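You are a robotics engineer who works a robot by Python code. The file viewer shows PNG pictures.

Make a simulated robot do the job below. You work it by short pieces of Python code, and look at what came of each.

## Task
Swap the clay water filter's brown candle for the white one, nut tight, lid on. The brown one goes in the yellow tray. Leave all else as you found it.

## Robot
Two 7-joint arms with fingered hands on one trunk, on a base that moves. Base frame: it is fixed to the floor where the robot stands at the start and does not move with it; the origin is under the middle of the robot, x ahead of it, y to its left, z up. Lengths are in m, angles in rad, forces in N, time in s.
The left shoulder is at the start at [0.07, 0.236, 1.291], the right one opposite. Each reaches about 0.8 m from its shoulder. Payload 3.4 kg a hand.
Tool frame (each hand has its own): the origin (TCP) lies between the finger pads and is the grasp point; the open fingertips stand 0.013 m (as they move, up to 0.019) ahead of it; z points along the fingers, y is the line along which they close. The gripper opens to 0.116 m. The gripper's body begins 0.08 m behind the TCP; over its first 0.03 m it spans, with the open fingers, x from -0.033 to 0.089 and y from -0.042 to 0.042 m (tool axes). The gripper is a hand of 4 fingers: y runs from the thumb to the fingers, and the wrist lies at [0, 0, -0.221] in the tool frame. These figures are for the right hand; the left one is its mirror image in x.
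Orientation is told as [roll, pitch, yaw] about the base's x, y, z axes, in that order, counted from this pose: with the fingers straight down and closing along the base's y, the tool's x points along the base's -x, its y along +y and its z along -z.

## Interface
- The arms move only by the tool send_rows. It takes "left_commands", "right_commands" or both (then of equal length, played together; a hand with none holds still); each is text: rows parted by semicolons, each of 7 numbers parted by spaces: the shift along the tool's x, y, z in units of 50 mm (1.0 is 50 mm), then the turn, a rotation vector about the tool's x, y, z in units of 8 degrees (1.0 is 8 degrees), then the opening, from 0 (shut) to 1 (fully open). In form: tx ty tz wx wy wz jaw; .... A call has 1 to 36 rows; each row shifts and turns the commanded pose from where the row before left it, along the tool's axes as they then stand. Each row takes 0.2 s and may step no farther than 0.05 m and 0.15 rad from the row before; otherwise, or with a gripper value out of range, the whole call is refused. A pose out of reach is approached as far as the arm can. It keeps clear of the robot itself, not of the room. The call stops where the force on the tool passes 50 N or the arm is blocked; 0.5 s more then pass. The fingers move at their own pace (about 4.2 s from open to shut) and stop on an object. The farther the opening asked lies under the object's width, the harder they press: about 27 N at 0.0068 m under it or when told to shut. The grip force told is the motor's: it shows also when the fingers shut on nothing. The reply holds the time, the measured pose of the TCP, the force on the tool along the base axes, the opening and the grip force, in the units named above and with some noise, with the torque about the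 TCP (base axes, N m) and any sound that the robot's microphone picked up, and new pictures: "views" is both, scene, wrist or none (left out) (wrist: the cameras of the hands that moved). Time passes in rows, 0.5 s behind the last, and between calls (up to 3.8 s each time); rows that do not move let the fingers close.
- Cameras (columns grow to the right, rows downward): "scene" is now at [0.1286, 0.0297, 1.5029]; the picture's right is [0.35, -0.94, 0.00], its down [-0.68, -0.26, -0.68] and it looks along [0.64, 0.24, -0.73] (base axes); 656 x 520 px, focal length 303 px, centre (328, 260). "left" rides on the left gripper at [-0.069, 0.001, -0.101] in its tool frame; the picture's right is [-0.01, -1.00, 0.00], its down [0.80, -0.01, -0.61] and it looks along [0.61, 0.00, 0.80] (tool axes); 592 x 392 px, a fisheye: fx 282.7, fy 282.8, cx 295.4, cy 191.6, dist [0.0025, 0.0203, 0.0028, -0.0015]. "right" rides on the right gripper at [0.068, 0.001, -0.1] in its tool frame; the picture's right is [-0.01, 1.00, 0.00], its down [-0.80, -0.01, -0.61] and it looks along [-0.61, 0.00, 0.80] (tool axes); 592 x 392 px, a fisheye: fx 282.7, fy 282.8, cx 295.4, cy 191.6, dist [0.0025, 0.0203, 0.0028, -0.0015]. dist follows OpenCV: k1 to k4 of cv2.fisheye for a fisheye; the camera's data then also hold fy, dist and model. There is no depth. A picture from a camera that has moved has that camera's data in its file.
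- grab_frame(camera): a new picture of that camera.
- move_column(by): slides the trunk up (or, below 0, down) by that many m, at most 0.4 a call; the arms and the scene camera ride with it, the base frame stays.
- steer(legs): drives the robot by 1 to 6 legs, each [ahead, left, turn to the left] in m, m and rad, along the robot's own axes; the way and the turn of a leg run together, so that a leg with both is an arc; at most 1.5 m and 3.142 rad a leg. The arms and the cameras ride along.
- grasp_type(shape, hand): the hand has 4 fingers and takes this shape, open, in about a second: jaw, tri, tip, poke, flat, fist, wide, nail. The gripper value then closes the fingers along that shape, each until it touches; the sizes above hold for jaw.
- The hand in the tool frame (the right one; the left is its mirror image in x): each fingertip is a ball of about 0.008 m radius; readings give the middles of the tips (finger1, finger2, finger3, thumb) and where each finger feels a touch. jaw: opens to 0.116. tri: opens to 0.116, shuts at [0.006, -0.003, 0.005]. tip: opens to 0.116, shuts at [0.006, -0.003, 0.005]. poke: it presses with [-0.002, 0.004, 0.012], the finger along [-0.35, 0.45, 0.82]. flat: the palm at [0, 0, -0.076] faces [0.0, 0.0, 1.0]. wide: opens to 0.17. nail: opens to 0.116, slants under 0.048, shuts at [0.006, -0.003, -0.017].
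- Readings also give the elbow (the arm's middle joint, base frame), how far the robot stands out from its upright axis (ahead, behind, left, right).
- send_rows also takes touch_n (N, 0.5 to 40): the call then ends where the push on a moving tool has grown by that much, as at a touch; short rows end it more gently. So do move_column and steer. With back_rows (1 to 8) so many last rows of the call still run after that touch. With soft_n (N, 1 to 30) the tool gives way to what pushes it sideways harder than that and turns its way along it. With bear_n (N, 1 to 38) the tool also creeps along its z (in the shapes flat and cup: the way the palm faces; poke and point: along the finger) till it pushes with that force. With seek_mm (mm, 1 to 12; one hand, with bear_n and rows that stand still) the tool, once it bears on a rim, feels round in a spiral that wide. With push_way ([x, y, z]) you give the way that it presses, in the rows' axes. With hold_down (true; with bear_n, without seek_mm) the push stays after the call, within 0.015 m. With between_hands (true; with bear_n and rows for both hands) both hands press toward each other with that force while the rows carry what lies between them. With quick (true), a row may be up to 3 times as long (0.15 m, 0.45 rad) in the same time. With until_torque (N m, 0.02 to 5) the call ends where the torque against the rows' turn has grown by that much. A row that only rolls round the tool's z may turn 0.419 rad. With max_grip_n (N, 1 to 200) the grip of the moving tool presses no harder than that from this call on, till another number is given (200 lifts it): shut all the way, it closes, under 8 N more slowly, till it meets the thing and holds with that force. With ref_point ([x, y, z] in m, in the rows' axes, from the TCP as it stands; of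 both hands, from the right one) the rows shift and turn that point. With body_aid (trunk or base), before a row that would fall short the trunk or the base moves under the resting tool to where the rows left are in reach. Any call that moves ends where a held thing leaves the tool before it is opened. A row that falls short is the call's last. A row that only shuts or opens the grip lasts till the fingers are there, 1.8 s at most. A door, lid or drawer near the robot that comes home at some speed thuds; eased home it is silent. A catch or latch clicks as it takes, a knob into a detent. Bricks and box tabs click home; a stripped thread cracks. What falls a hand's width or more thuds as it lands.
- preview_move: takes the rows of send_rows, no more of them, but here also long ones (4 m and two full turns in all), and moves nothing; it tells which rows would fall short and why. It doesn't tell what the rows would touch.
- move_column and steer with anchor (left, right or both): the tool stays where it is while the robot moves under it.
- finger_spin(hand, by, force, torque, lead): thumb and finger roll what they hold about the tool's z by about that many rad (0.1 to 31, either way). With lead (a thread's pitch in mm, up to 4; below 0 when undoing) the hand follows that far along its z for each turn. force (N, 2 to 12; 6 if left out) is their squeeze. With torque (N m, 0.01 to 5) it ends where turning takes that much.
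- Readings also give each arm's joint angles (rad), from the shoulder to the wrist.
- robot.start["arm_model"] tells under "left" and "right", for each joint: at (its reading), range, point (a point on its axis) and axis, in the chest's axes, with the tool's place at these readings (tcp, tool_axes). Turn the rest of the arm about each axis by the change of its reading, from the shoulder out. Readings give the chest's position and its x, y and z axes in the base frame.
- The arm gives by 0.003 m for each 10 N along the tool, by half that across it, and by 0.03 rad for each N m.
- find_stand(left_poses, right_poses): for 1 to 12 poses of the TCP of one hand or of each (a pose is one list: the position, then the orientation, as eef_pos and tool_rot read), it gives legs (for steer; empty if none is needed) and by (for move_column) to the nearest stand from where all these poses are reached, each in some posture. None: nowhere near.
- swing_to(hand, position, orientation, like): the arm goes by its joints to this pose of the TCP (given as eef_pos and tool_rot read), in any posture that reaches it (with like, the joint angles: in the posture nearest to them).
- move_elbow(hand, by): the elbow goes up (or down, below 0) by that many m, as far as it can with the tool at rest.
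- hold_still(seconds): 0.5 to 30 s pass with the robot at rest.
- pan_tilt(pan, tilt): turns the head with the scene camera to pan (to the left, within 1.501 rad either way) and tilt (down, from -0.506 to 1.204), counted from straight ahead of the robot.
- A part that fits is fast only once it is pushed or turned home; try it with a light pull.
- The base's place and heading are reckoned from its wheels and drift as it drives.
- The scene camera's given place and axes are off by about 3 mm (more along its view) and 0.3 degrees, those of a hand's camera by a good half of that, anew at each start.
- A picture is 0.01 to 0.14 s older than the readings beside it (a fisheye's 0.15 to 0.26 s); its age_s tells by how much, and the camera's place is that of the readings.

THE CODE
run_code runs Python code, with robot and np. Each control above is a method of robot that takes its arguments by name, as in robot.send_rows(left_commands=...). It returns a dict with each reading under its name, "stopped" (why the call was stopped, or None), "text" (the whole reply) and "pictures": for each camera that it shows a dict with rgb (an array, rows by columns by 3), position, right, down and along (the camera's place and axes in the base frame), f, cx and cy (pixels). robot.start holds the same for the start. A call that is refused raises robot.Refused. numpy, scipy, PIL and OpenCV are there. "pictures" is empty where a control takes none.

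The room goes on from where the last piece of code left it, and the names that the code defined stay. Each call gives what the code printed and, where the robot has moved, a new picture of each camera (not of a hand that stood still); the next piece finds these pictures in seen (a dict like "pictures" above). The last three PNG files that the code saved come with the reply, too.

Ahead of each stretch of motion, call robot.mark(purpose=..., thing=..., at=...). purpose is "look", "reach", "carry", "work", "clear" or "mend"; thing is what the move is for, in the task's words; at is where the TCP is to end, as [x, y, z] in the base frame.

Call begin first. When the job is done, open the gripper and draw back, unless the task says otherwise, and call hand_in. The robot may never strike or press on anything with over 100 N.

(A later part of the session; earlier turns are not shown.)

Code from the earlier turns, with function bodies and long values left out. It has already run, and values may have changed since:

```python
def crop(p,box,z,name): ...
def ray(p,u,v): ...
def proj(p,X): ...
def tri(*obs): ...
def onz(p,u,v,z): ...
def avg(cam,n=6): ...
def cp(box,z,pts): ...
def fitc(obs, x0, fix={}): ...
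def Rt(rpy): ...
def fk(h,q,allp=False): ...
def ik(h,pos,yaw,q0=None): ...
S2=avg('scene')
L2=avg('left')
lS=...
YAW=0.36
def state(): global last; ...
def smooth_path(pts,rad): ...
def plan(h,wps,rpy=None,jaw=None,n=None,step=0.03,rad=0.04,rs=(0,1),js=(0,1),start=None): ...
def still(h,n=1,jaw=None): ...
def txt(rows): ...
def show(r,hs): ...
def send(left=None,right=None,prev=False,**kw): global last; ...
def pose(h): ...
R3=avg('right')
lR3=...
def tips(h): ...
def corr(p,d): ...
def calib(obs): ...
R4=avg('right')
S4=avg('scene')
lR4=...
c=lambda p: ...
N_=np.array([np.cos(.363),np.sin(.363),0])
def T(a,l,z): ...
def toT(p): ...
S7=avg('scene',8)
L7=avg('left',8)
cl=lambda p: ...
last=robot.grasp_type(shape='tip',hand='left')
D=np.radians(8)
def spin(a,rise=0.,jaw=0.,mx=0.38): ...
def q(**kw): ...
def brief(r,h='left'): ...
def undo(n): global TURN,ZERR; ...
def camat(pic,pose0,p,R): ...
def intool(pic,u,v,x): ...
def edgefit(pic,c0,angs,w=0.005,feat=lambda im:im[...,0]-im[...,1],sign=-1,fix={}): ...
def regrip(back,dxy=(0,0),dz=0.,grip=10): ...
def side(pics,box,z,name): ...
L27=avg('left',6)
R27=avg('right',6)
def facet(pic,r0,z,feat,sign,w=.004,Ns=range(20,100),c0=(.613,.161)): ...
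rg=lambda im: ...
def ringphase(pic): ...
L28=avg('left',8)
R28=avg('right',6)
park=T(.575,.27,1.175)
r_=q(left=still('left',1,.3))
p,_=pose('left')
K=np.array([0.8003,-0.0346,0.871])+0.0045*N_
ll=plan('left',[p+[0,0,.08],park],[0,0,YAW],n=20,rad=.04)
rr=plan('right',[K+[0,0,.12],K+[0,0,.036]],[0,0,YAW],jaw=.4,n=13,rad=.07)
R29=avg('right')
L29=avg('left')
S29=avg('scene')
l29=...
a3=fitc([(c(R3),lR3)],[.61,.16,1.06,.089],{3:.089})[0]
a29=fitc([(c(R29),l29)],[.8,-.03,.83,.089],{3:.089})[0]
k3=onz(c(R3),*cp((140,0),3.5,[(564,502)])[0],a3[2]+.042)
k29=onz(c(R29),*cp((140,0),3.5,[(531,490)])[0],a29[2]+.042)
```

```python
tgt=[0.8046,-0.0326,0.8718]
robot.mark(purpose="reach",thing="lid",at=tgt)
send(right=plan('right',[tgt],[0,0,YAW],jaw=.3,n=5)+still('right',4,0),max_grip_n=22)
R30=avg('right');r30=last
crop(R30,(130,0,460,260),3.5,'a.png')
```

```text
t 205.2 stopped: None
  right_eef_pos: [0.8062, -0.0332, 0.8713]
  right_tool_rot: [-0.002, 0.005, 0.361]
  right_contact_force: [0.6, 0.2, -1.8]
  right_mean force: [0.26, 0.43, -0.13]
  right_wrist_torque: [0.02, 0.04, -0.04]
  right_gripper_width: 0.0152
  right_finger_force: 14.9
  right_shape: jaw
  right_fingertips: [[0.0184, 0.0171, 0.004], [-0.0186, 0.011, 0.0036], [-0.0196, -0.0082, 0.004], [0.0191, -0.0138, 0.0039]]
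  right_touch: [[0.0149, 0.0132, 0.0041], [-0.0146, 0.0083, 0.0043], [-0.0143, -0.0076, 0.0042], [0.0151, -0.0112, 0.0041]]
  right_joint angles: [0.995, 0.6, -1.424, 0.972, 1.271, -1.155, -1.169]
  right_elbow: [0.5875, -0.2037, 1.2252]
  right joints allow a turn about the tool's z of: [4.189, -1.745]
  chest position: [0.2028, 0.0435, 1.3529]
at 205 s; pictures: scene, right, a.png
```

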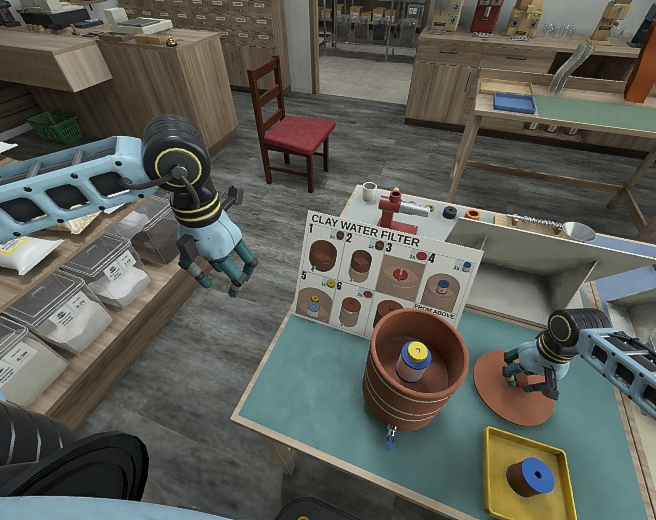

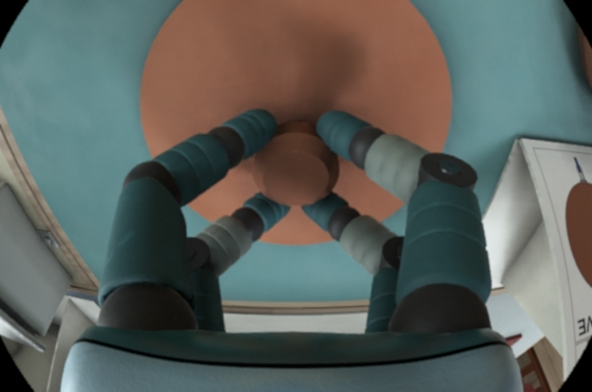

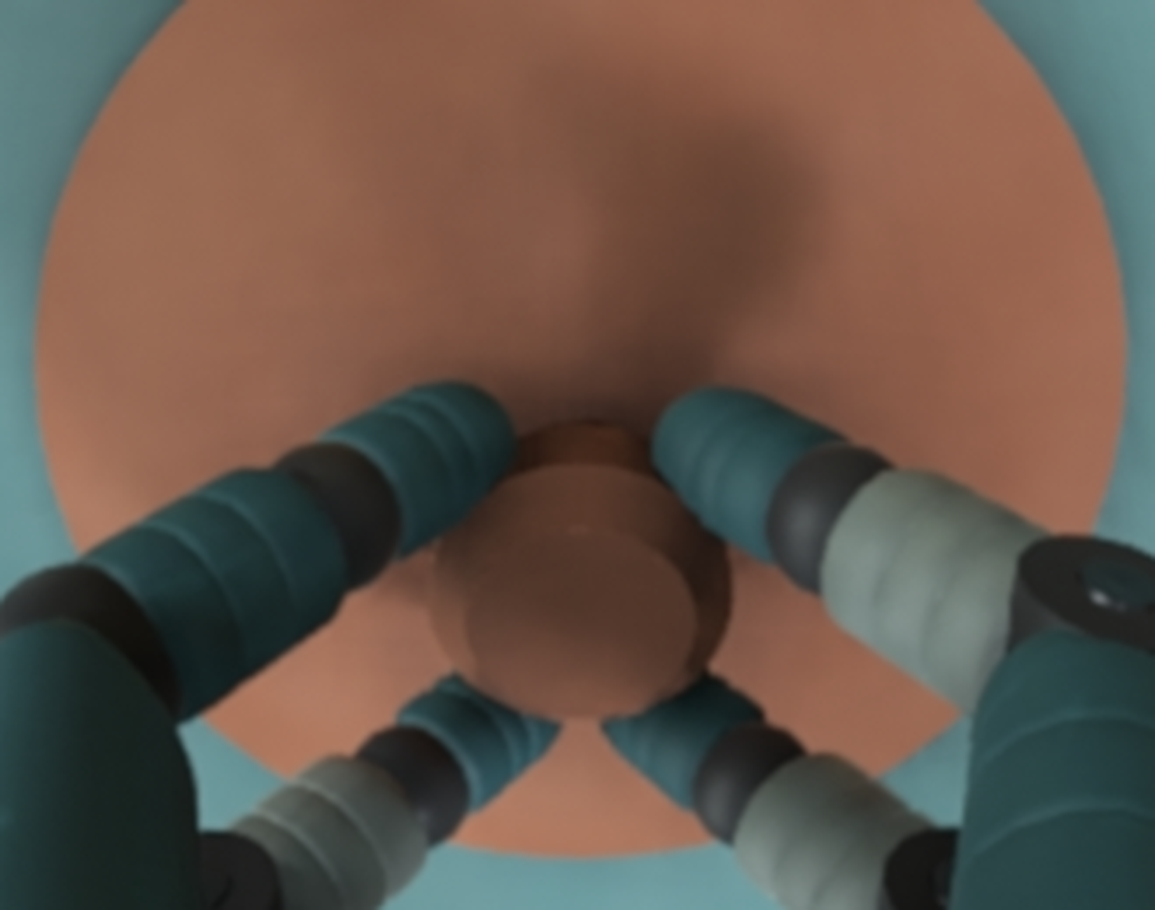

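```python
tgt=np.array([0.6133,0.1606,1.121])
robot.mark(purpose="carry",thing="lid",at=[0.6133,0.1606,1.101])
p,_=pose('right')
r_=q(right=plan('right',[p+[0,0,.025]],n=4),max_grip_n=25);brief(r_,'right');print(r_.get('right_touch'))
if r_['stopped'] is None and r_['right_contact_force'][2]<-4.5:
    p,_=pose('right')
    send(right=plan('right',[[p[0],p[1],.99],T(.64,-.315,1.145),[tgt[0],tgt[1],1.145],tgt],[-0.002,0.004,0.361],step=.022,rad=[.06,.06,.02]))
    R31=avg('right');L31=avg('left');S31=avg('scene');r31=last
    crop(R31,(130,0,460,260),3.5,'a.png');crop(L31,(472,10,592,190),6,'b.png');crop(S31,(355,290,490,430),7,'c.png')
```

```text
207.5 None [0.8065, -0.033, 0.8974] [-0.002, 0.003, 0.36] F [0.3, -0.3, -6.5] T [0.0, 0.0, -0.02] y [0.0167, 0.0073, -0.007, -0.013] g 24.9 q7 -1.129 []
[[0.0147, 0.013, 0.0028], [-0.0141, 0.006, 0.0036], [-0.0142, -0.0062, 0.003], [0.0159, -0.0105, 0.0032]]
t 213.9 stopped: None
  right_eef_pos: [0.615, 0.16, 1.1201]
  right_tool_rot: [-0.004, 0.003, 0.36]
  right_contact_force: [0.4, -0.1, -5.3]
  right_wrist_torque: [-0.01, -0.01, 0.02]
  right_gripper_width: 0.0142
  right_finger_force: 25.5
  right_shape: jaw
  right_fingertips: [[0.0189, 0.0167, 0.0029], [-0.0194, 0.0073, 0.0032], [-0.0193, -0.007, 0.0022], [0.0196, -0.0137, 0.0039]]
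  right_touch: [[0.0146, 0.013, 0.0032], [-0.0143, 0.0068, 0.0025], [-0.0143, -0.0064, 0.0032], [0.0153, -0.012, 0.0039]]
  right_joint angles: [1.36, 0.424, -1.37, 1.785, 1.401, -1.721, -0.241]
  right_elbow: [0.618, -0.1418, 1.3047]
  right joints allow a turn about the tool's z of: [3.316, -2.618]
  chest position: [0.2024, 0.0444, 1.3521]
at 214 s; pictures: scene, right, a.png, b.png, c.png
```

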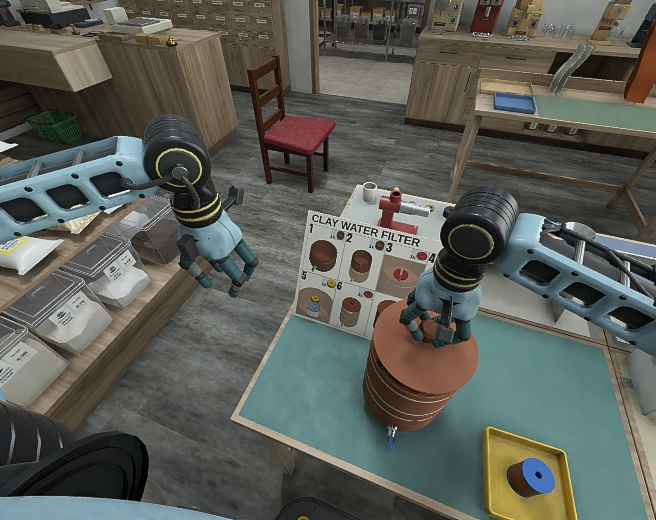

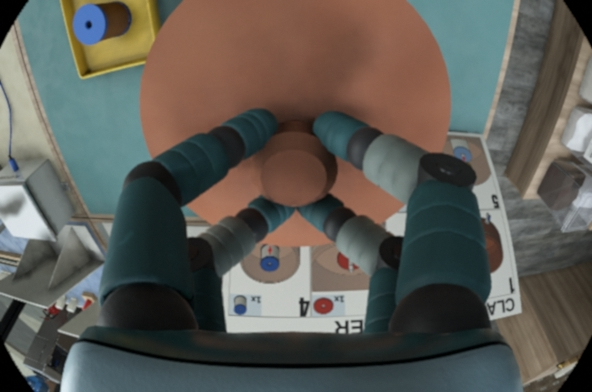

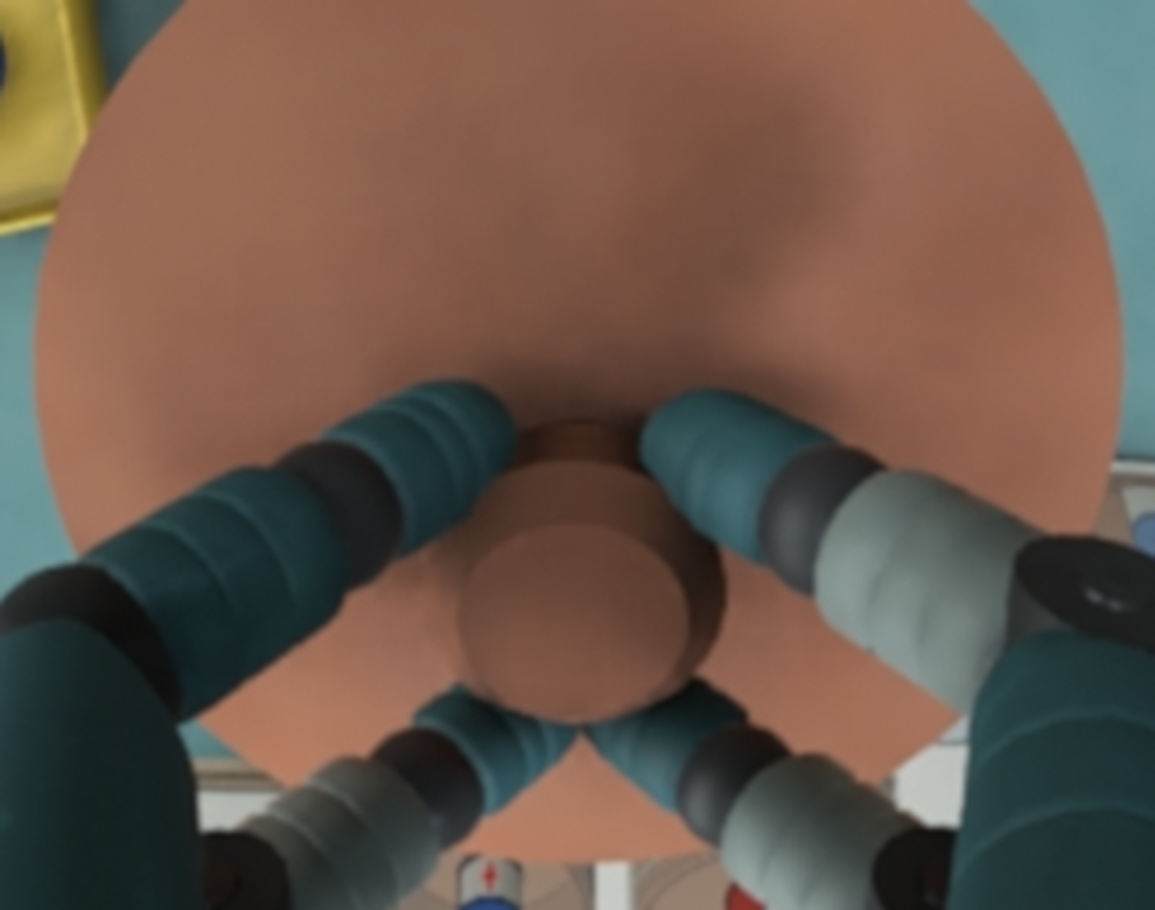

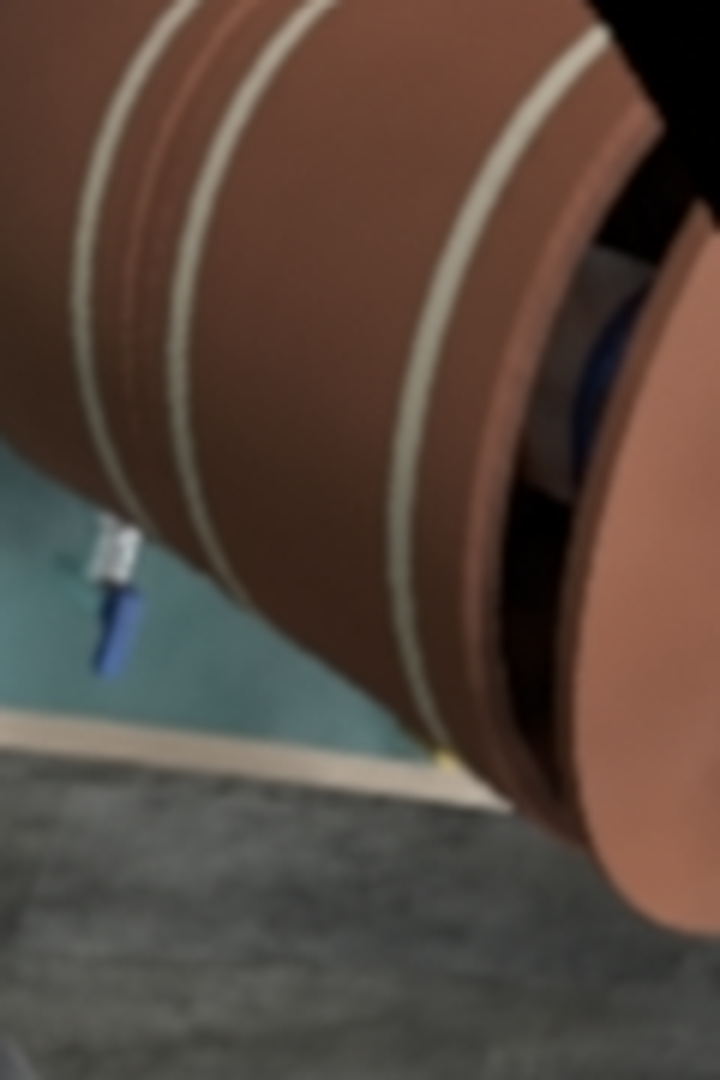

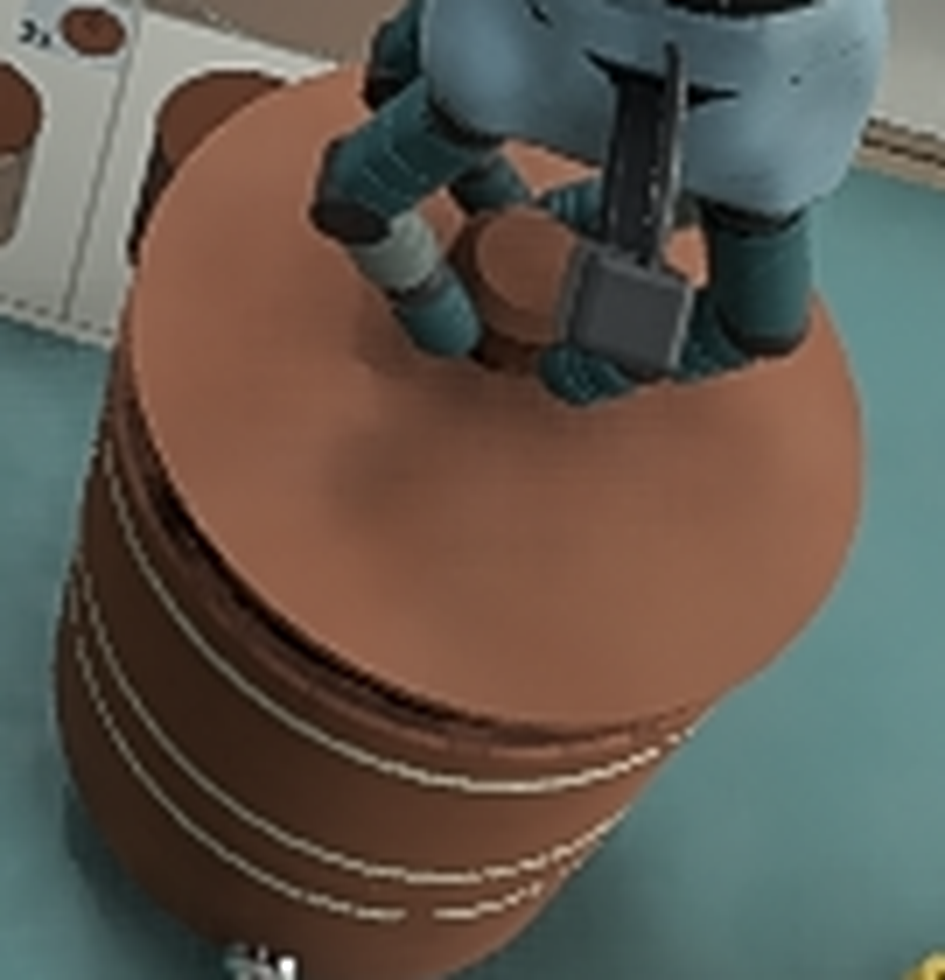

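```python
l31=cp((355,290),7,[(130,310),(160,205),(250,108),(355,70),(820,305),(850,380),(865,470),(830,590),(740,682),(590,724),(440,697),(300,618),(195,500),(145,400)])
ring31=cp((355,290),7,[(120,490),(200,625),(330,735),(430,777),(520,788),(620,768),(680,740)]);ring2=cp((355,295),7,[(128,470),(200,592),(330,692),(430,731),(520,742),(620,722),(680,692)])
a0=fitc([(S2,lS)],[.61,.16,1.066,.089],{2:1.066})[0];a1=fitc([(S2,l31)],[.61,.16,1.066,.089],{2:1.0851})[0]
b0=fitc([(S2,ring2)],[.61,.16,1.066,.089],{2:1.038,3:.088})[0];b1=fitc([(S2,ring31)],[.61,.16,1.066,.089],{2:1.038,3:.088})[0]
print(a0,a1,b0,b1, toT(np.r_[(a1-a0-(b1-b0))[:2],0]))
print(fitc([(c(R31),cp((130,0),3.5,[(178,3),(100,110),(55,220),(34,360),(48,480),(75,555),(205,725),(290,785),(460,852),(580,863),(700,852),(870,783),(955,720),(1092,530),(1124,360),(1105,225),(1050,110),(975,5)]))],[.61,.16,1.08,.089],{2:1.0825}),fitc([(c(R4),lR4)],[.61,.16,1.08,.089],{2:1.0634}))
```

```text
[0.6113 0.1618 1.066  0.0883] [0.6122 0.1587 1.0851 0.0882] [0.6141 0.1621 1.038  0.088 ] [0.6127 0.1602 1.038  0.088 ] [ 0.0017 -0.0019  0.    ]
(array([0.6117, 0.161 , 1.0825, 0.0903]), np.float64(0.0008684490762992381)) (array([0.6125, 0.162 , 1.0634, 0.0901]), np.float64(0.001174021893196986))
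at 214 s; pictures: none, as the robot has not moved
```

```python
p,R=pose('right');d=R.T@T(-.001,.0014,-.003);dn=R.T@np.array([0,0,-.001])
robot.mark(purpose="carry",thing="lid",at=[0.6136,0.161,1.101])
rows=[np.r_[d/.05,0,0,0,0]]+[np.r_[dn*k/.05,0,0,0,0] for k in (3,3,2.5,2,2,2,2,1.5,1.5,1.5,1.5,1.5,1.5)]
send(right=rows,touch_n=11)
L32=avg('left');S32=avg('scene')
crop(L32,(472,10,592,190),6,'b.png');side([S4,S32],(355,290,490,430),5.5,'c.png')
```

```text
t 217.2 stopped: stopped in row 14 (right hand): the force on the tool changed by as much as was asked; the commanded pose now lies on the row's line, as far along as the tool got
  right_eef_pos: [0.6117, 0.16, 1.1006]
  right_tool_rot: [-0.007, 0.006, 0.359]
  right_contact_force: [-1.3, -0.3, -2.6]
  right_wrist_torque: [-0.1, 0.04, 0.0]
  right_gripper_width: 0.0142
  right_finger_force: 25.1
  right_shape: jaw
  right_fingertips: [[0.0191, 0.0156, 0.0033], [-0.0194, 0.0073, 0.0032], [-0.0193, -0.007, 0.0022], [0.0194, -0.0143, 0.0037]]
  right_touch: [[0.0154, 0.0126, 0.0032], [-0.0155, 0.0065, 0.003], [-0.0137, -0.006, 0.0024], [0.0161, -0.012, 0.0044]]
  right_joint angles: [1.325, 0.422, -1.395, 1.777, 1.367, -1.691, -0.246]
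  right_elbow: [0.6161, -0.1479, 1.2958]
  right joints allow a turn about the tool's z of: [3.316, -2.618]
  chest position: [0.2022, 0.0464, 1.3521]
  stopped in row 14 (right hand): the force on the tool changed by as much as was asked; the commanded pose now lies on the row's line, as far along as the tool got
at 217 s; pictures: scene, right, b.png, c.png
```

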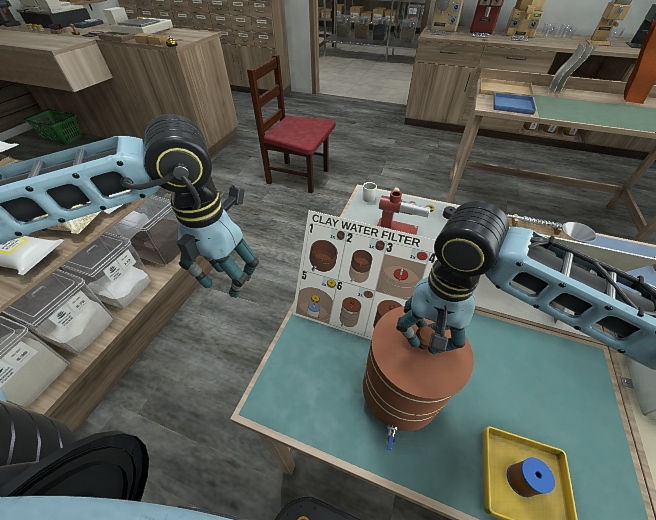

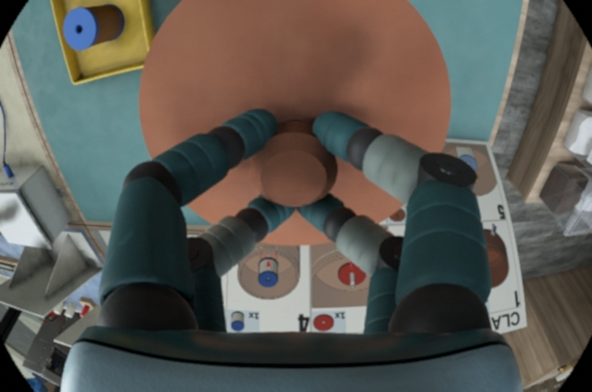

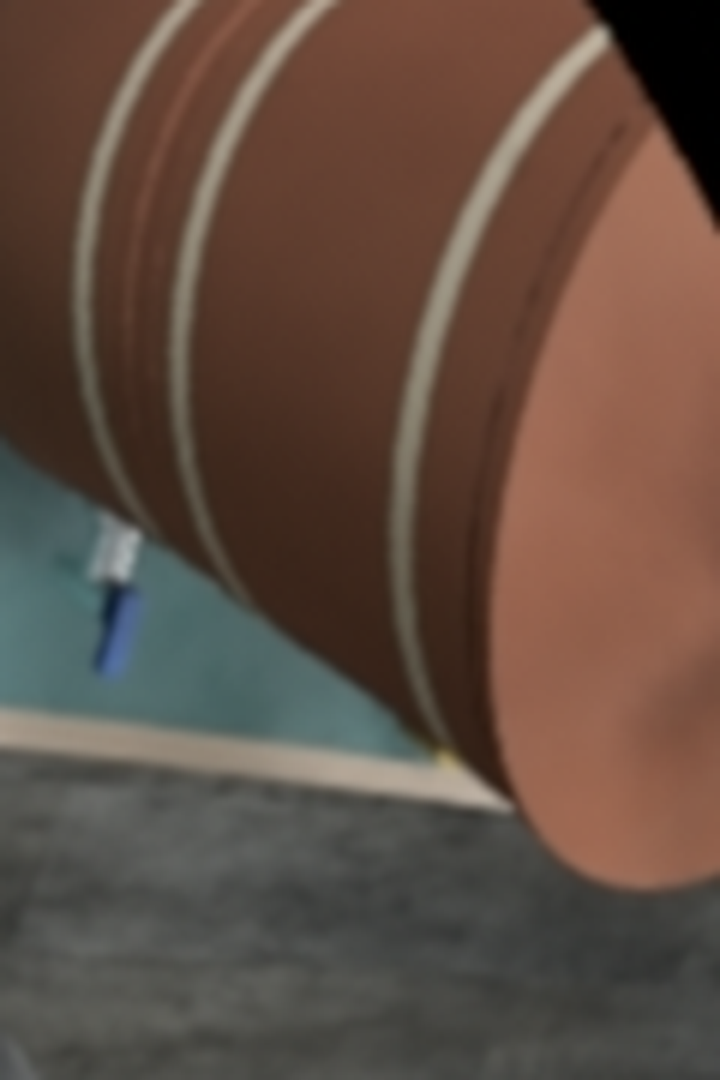

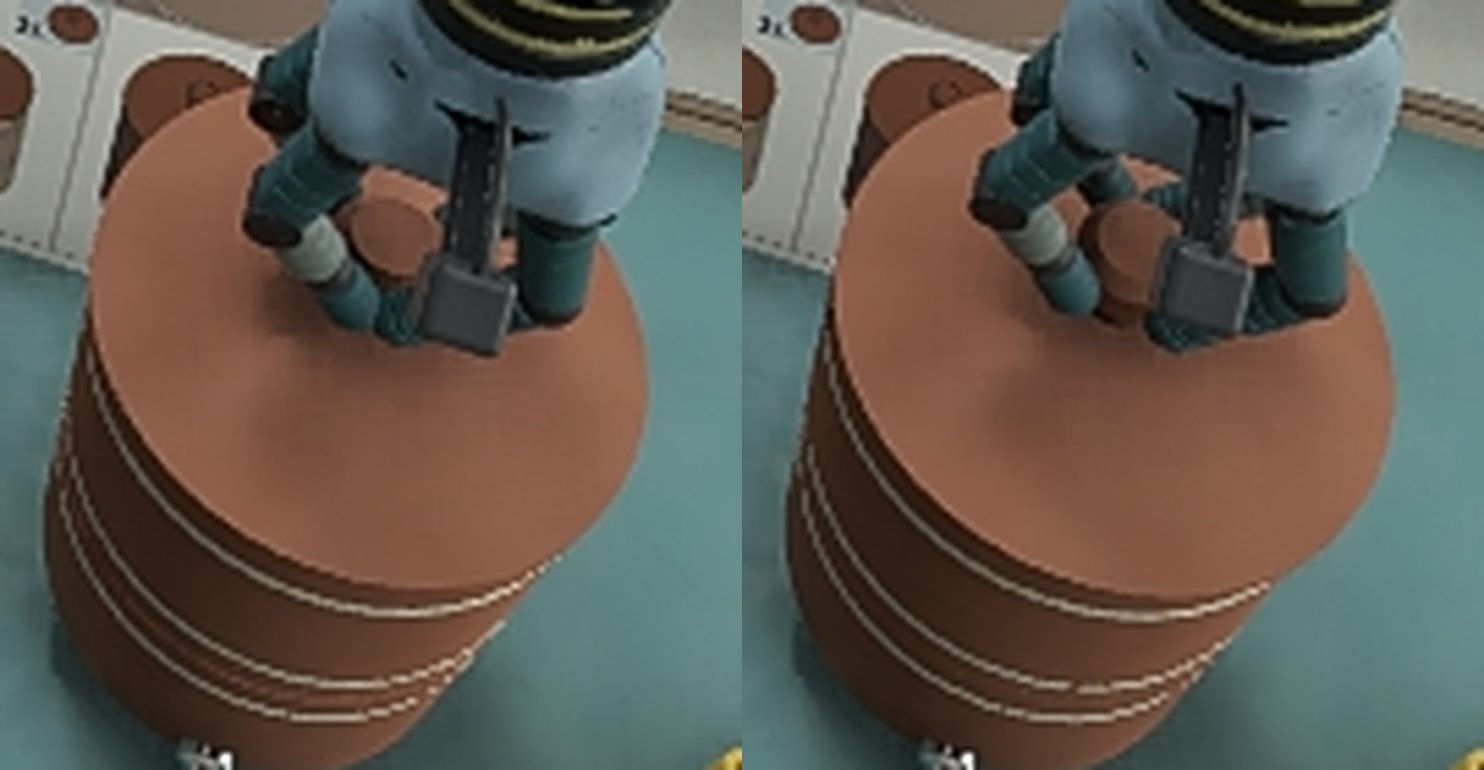

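```python
end=T(.58,-.21,1.21)
robot.mark(purpose="clear",thing="lid",at=end.tolist())
r_=q(right=still('right',1,.4));brief(r_,'right')
p,_=pose('right')
send(right=plan('right',[p+[0,0,.075],end],[0,0,YAW],jaw=.75,n=9,rad=.04))
R33=avg('right');L33=avg('left');S33=avg('scene')
side([S2,S33],(355,290,490,460),5.5,'a.png');side([L2,L33],(472,10,592,190),5.5,'b.png');crop(R33,(330,0,592,240),4,'c.png')
```

```text
218.7 None [0.6135, 0.1609, 1.0988] [-0.005, 0.001, 0.362] F [0.32, 0.92, -0.24] T [-0.04, -0.02, -0.03] y [0.0311, 0.0299, -0.0318, -0.0319] g 0.0 q7 -0.246 []
t 221.8 stopped: None
  right_eef_pos: [0.614, 0.0093, 1.2095]
  right_tool_rot: [0.008, 0.001, 0.359]
  right_contact_force: [-0.3, 0.1, 0.6]
  right_wrist_torque: [0.03, 0.01, 0.0]
  right_gripper_width: 0.0884
  right_finger_force: 0.0
  right_shape: jaw
  right_fingertips: [[0.0193, 0.0505, 0.0051], [-0.0187, 0.0506, 0.0052], [-0.0186, -0.0508, 0.005], [0.0172, -0.0519, 0.0053]]
  right_joint angles: [1.529, 0.969, -1.239, 2.175, 1.723, -1.82, -0.349]
  right_elbow: [0.5889, -0.285, 1.3491]
  right joints allow a turn about the tool's z of: [3.316, -2.618]
  chest position: [0.2014, 0.0446, 1.3485]
at 222 s; pictures: scene, right, a.png, b.png, c.png
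```

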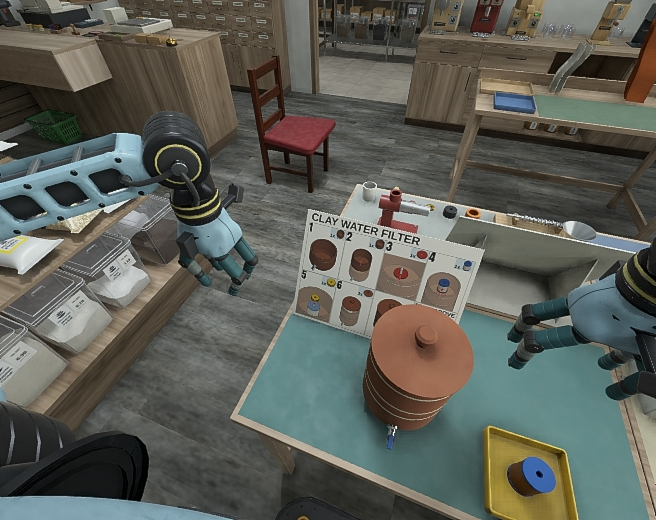

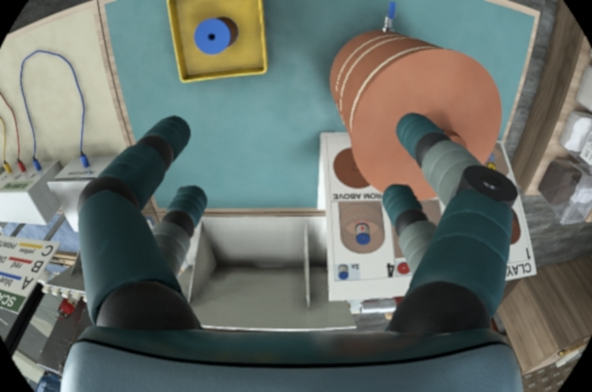

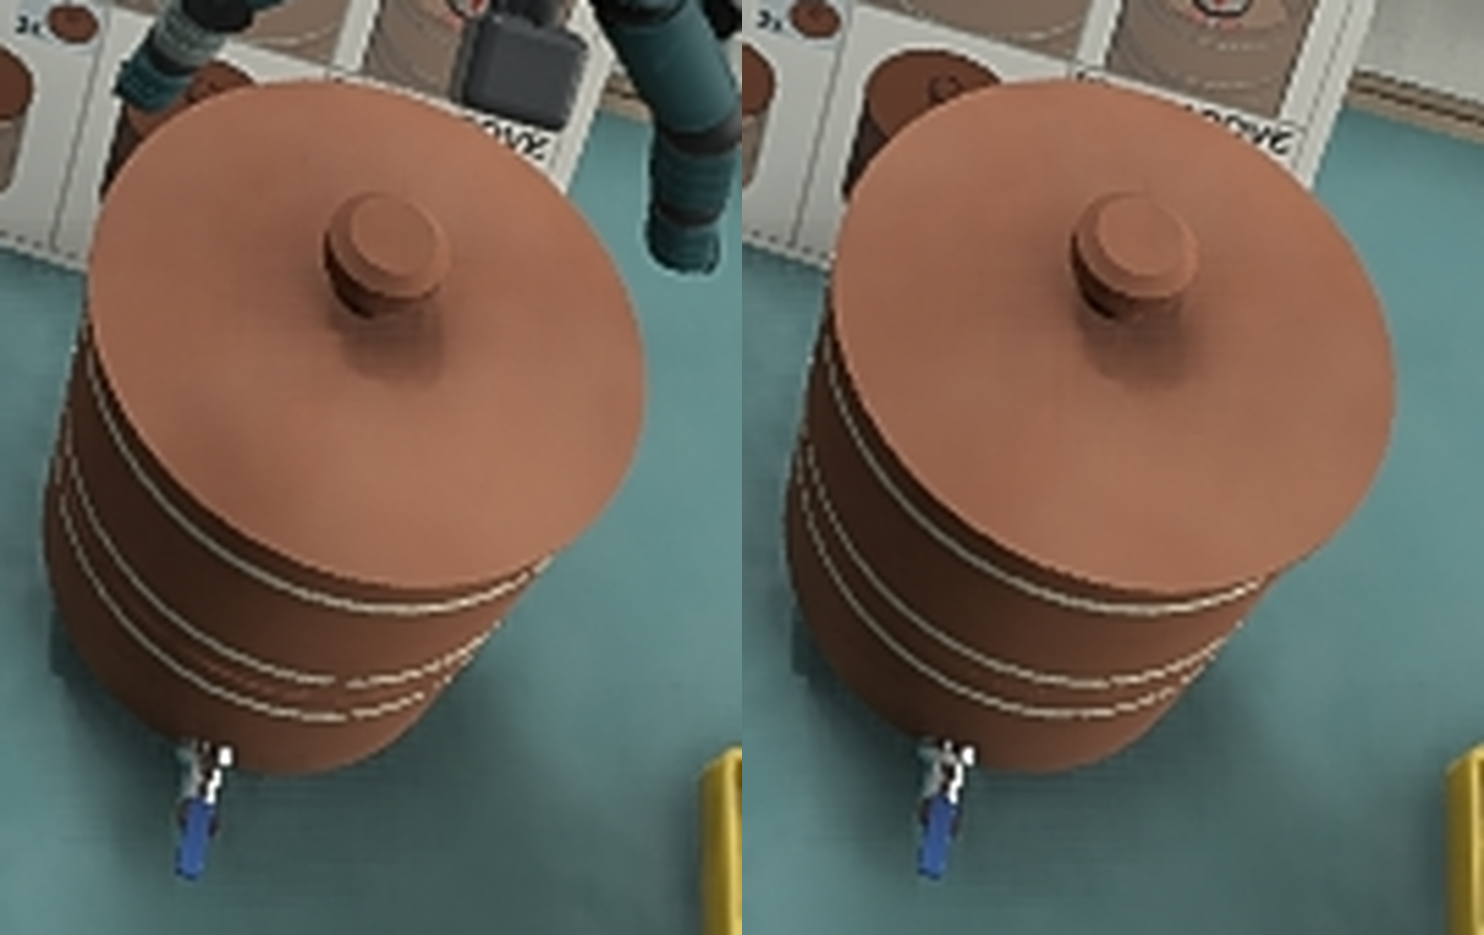

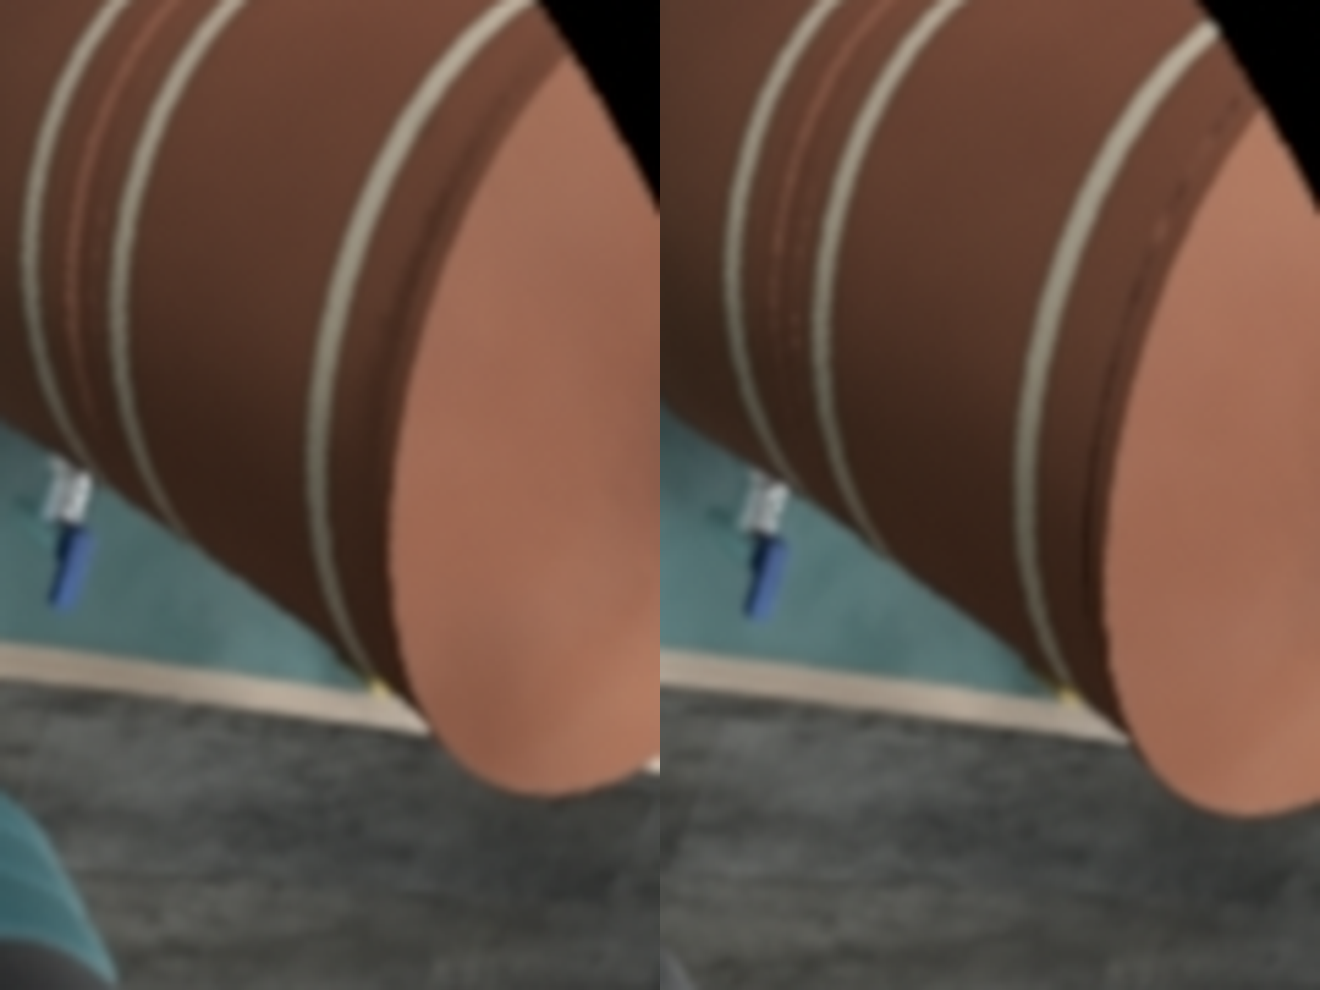

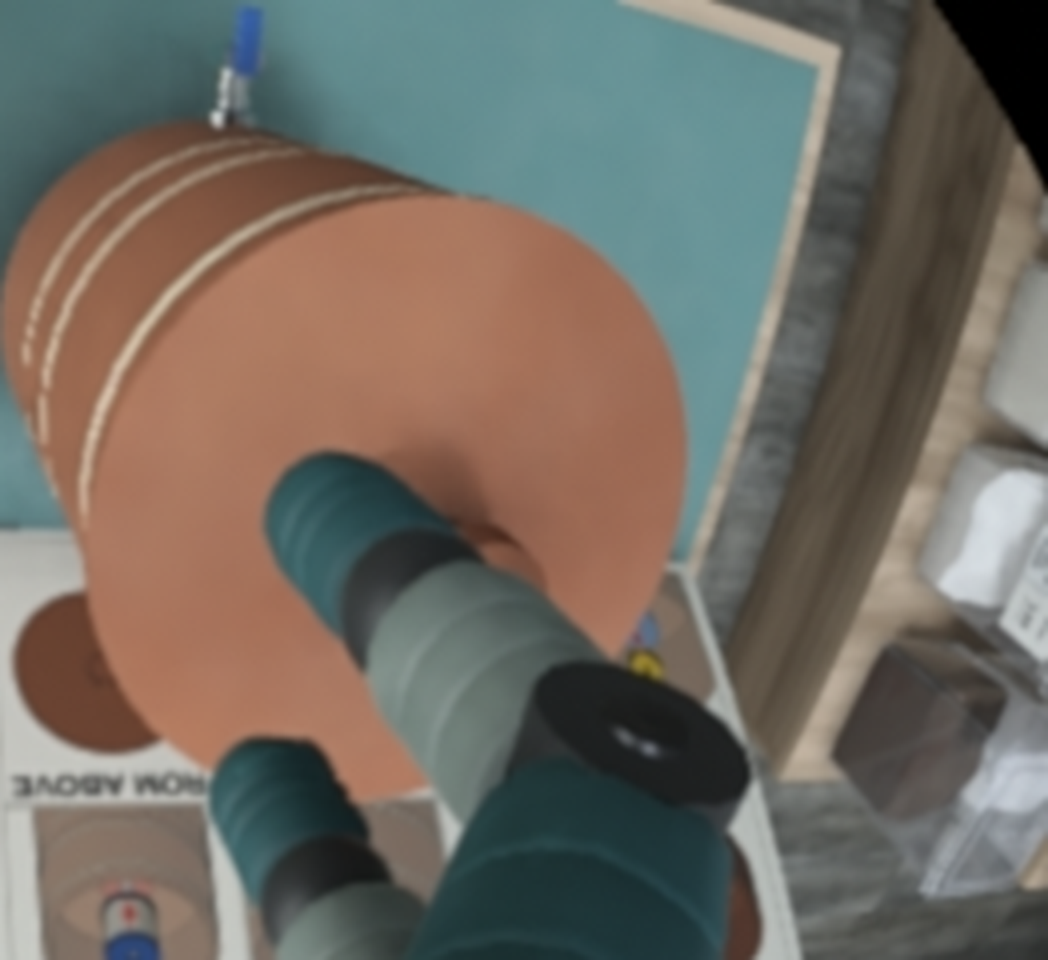

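Request:
hand_in()

```text
Handed in.
```

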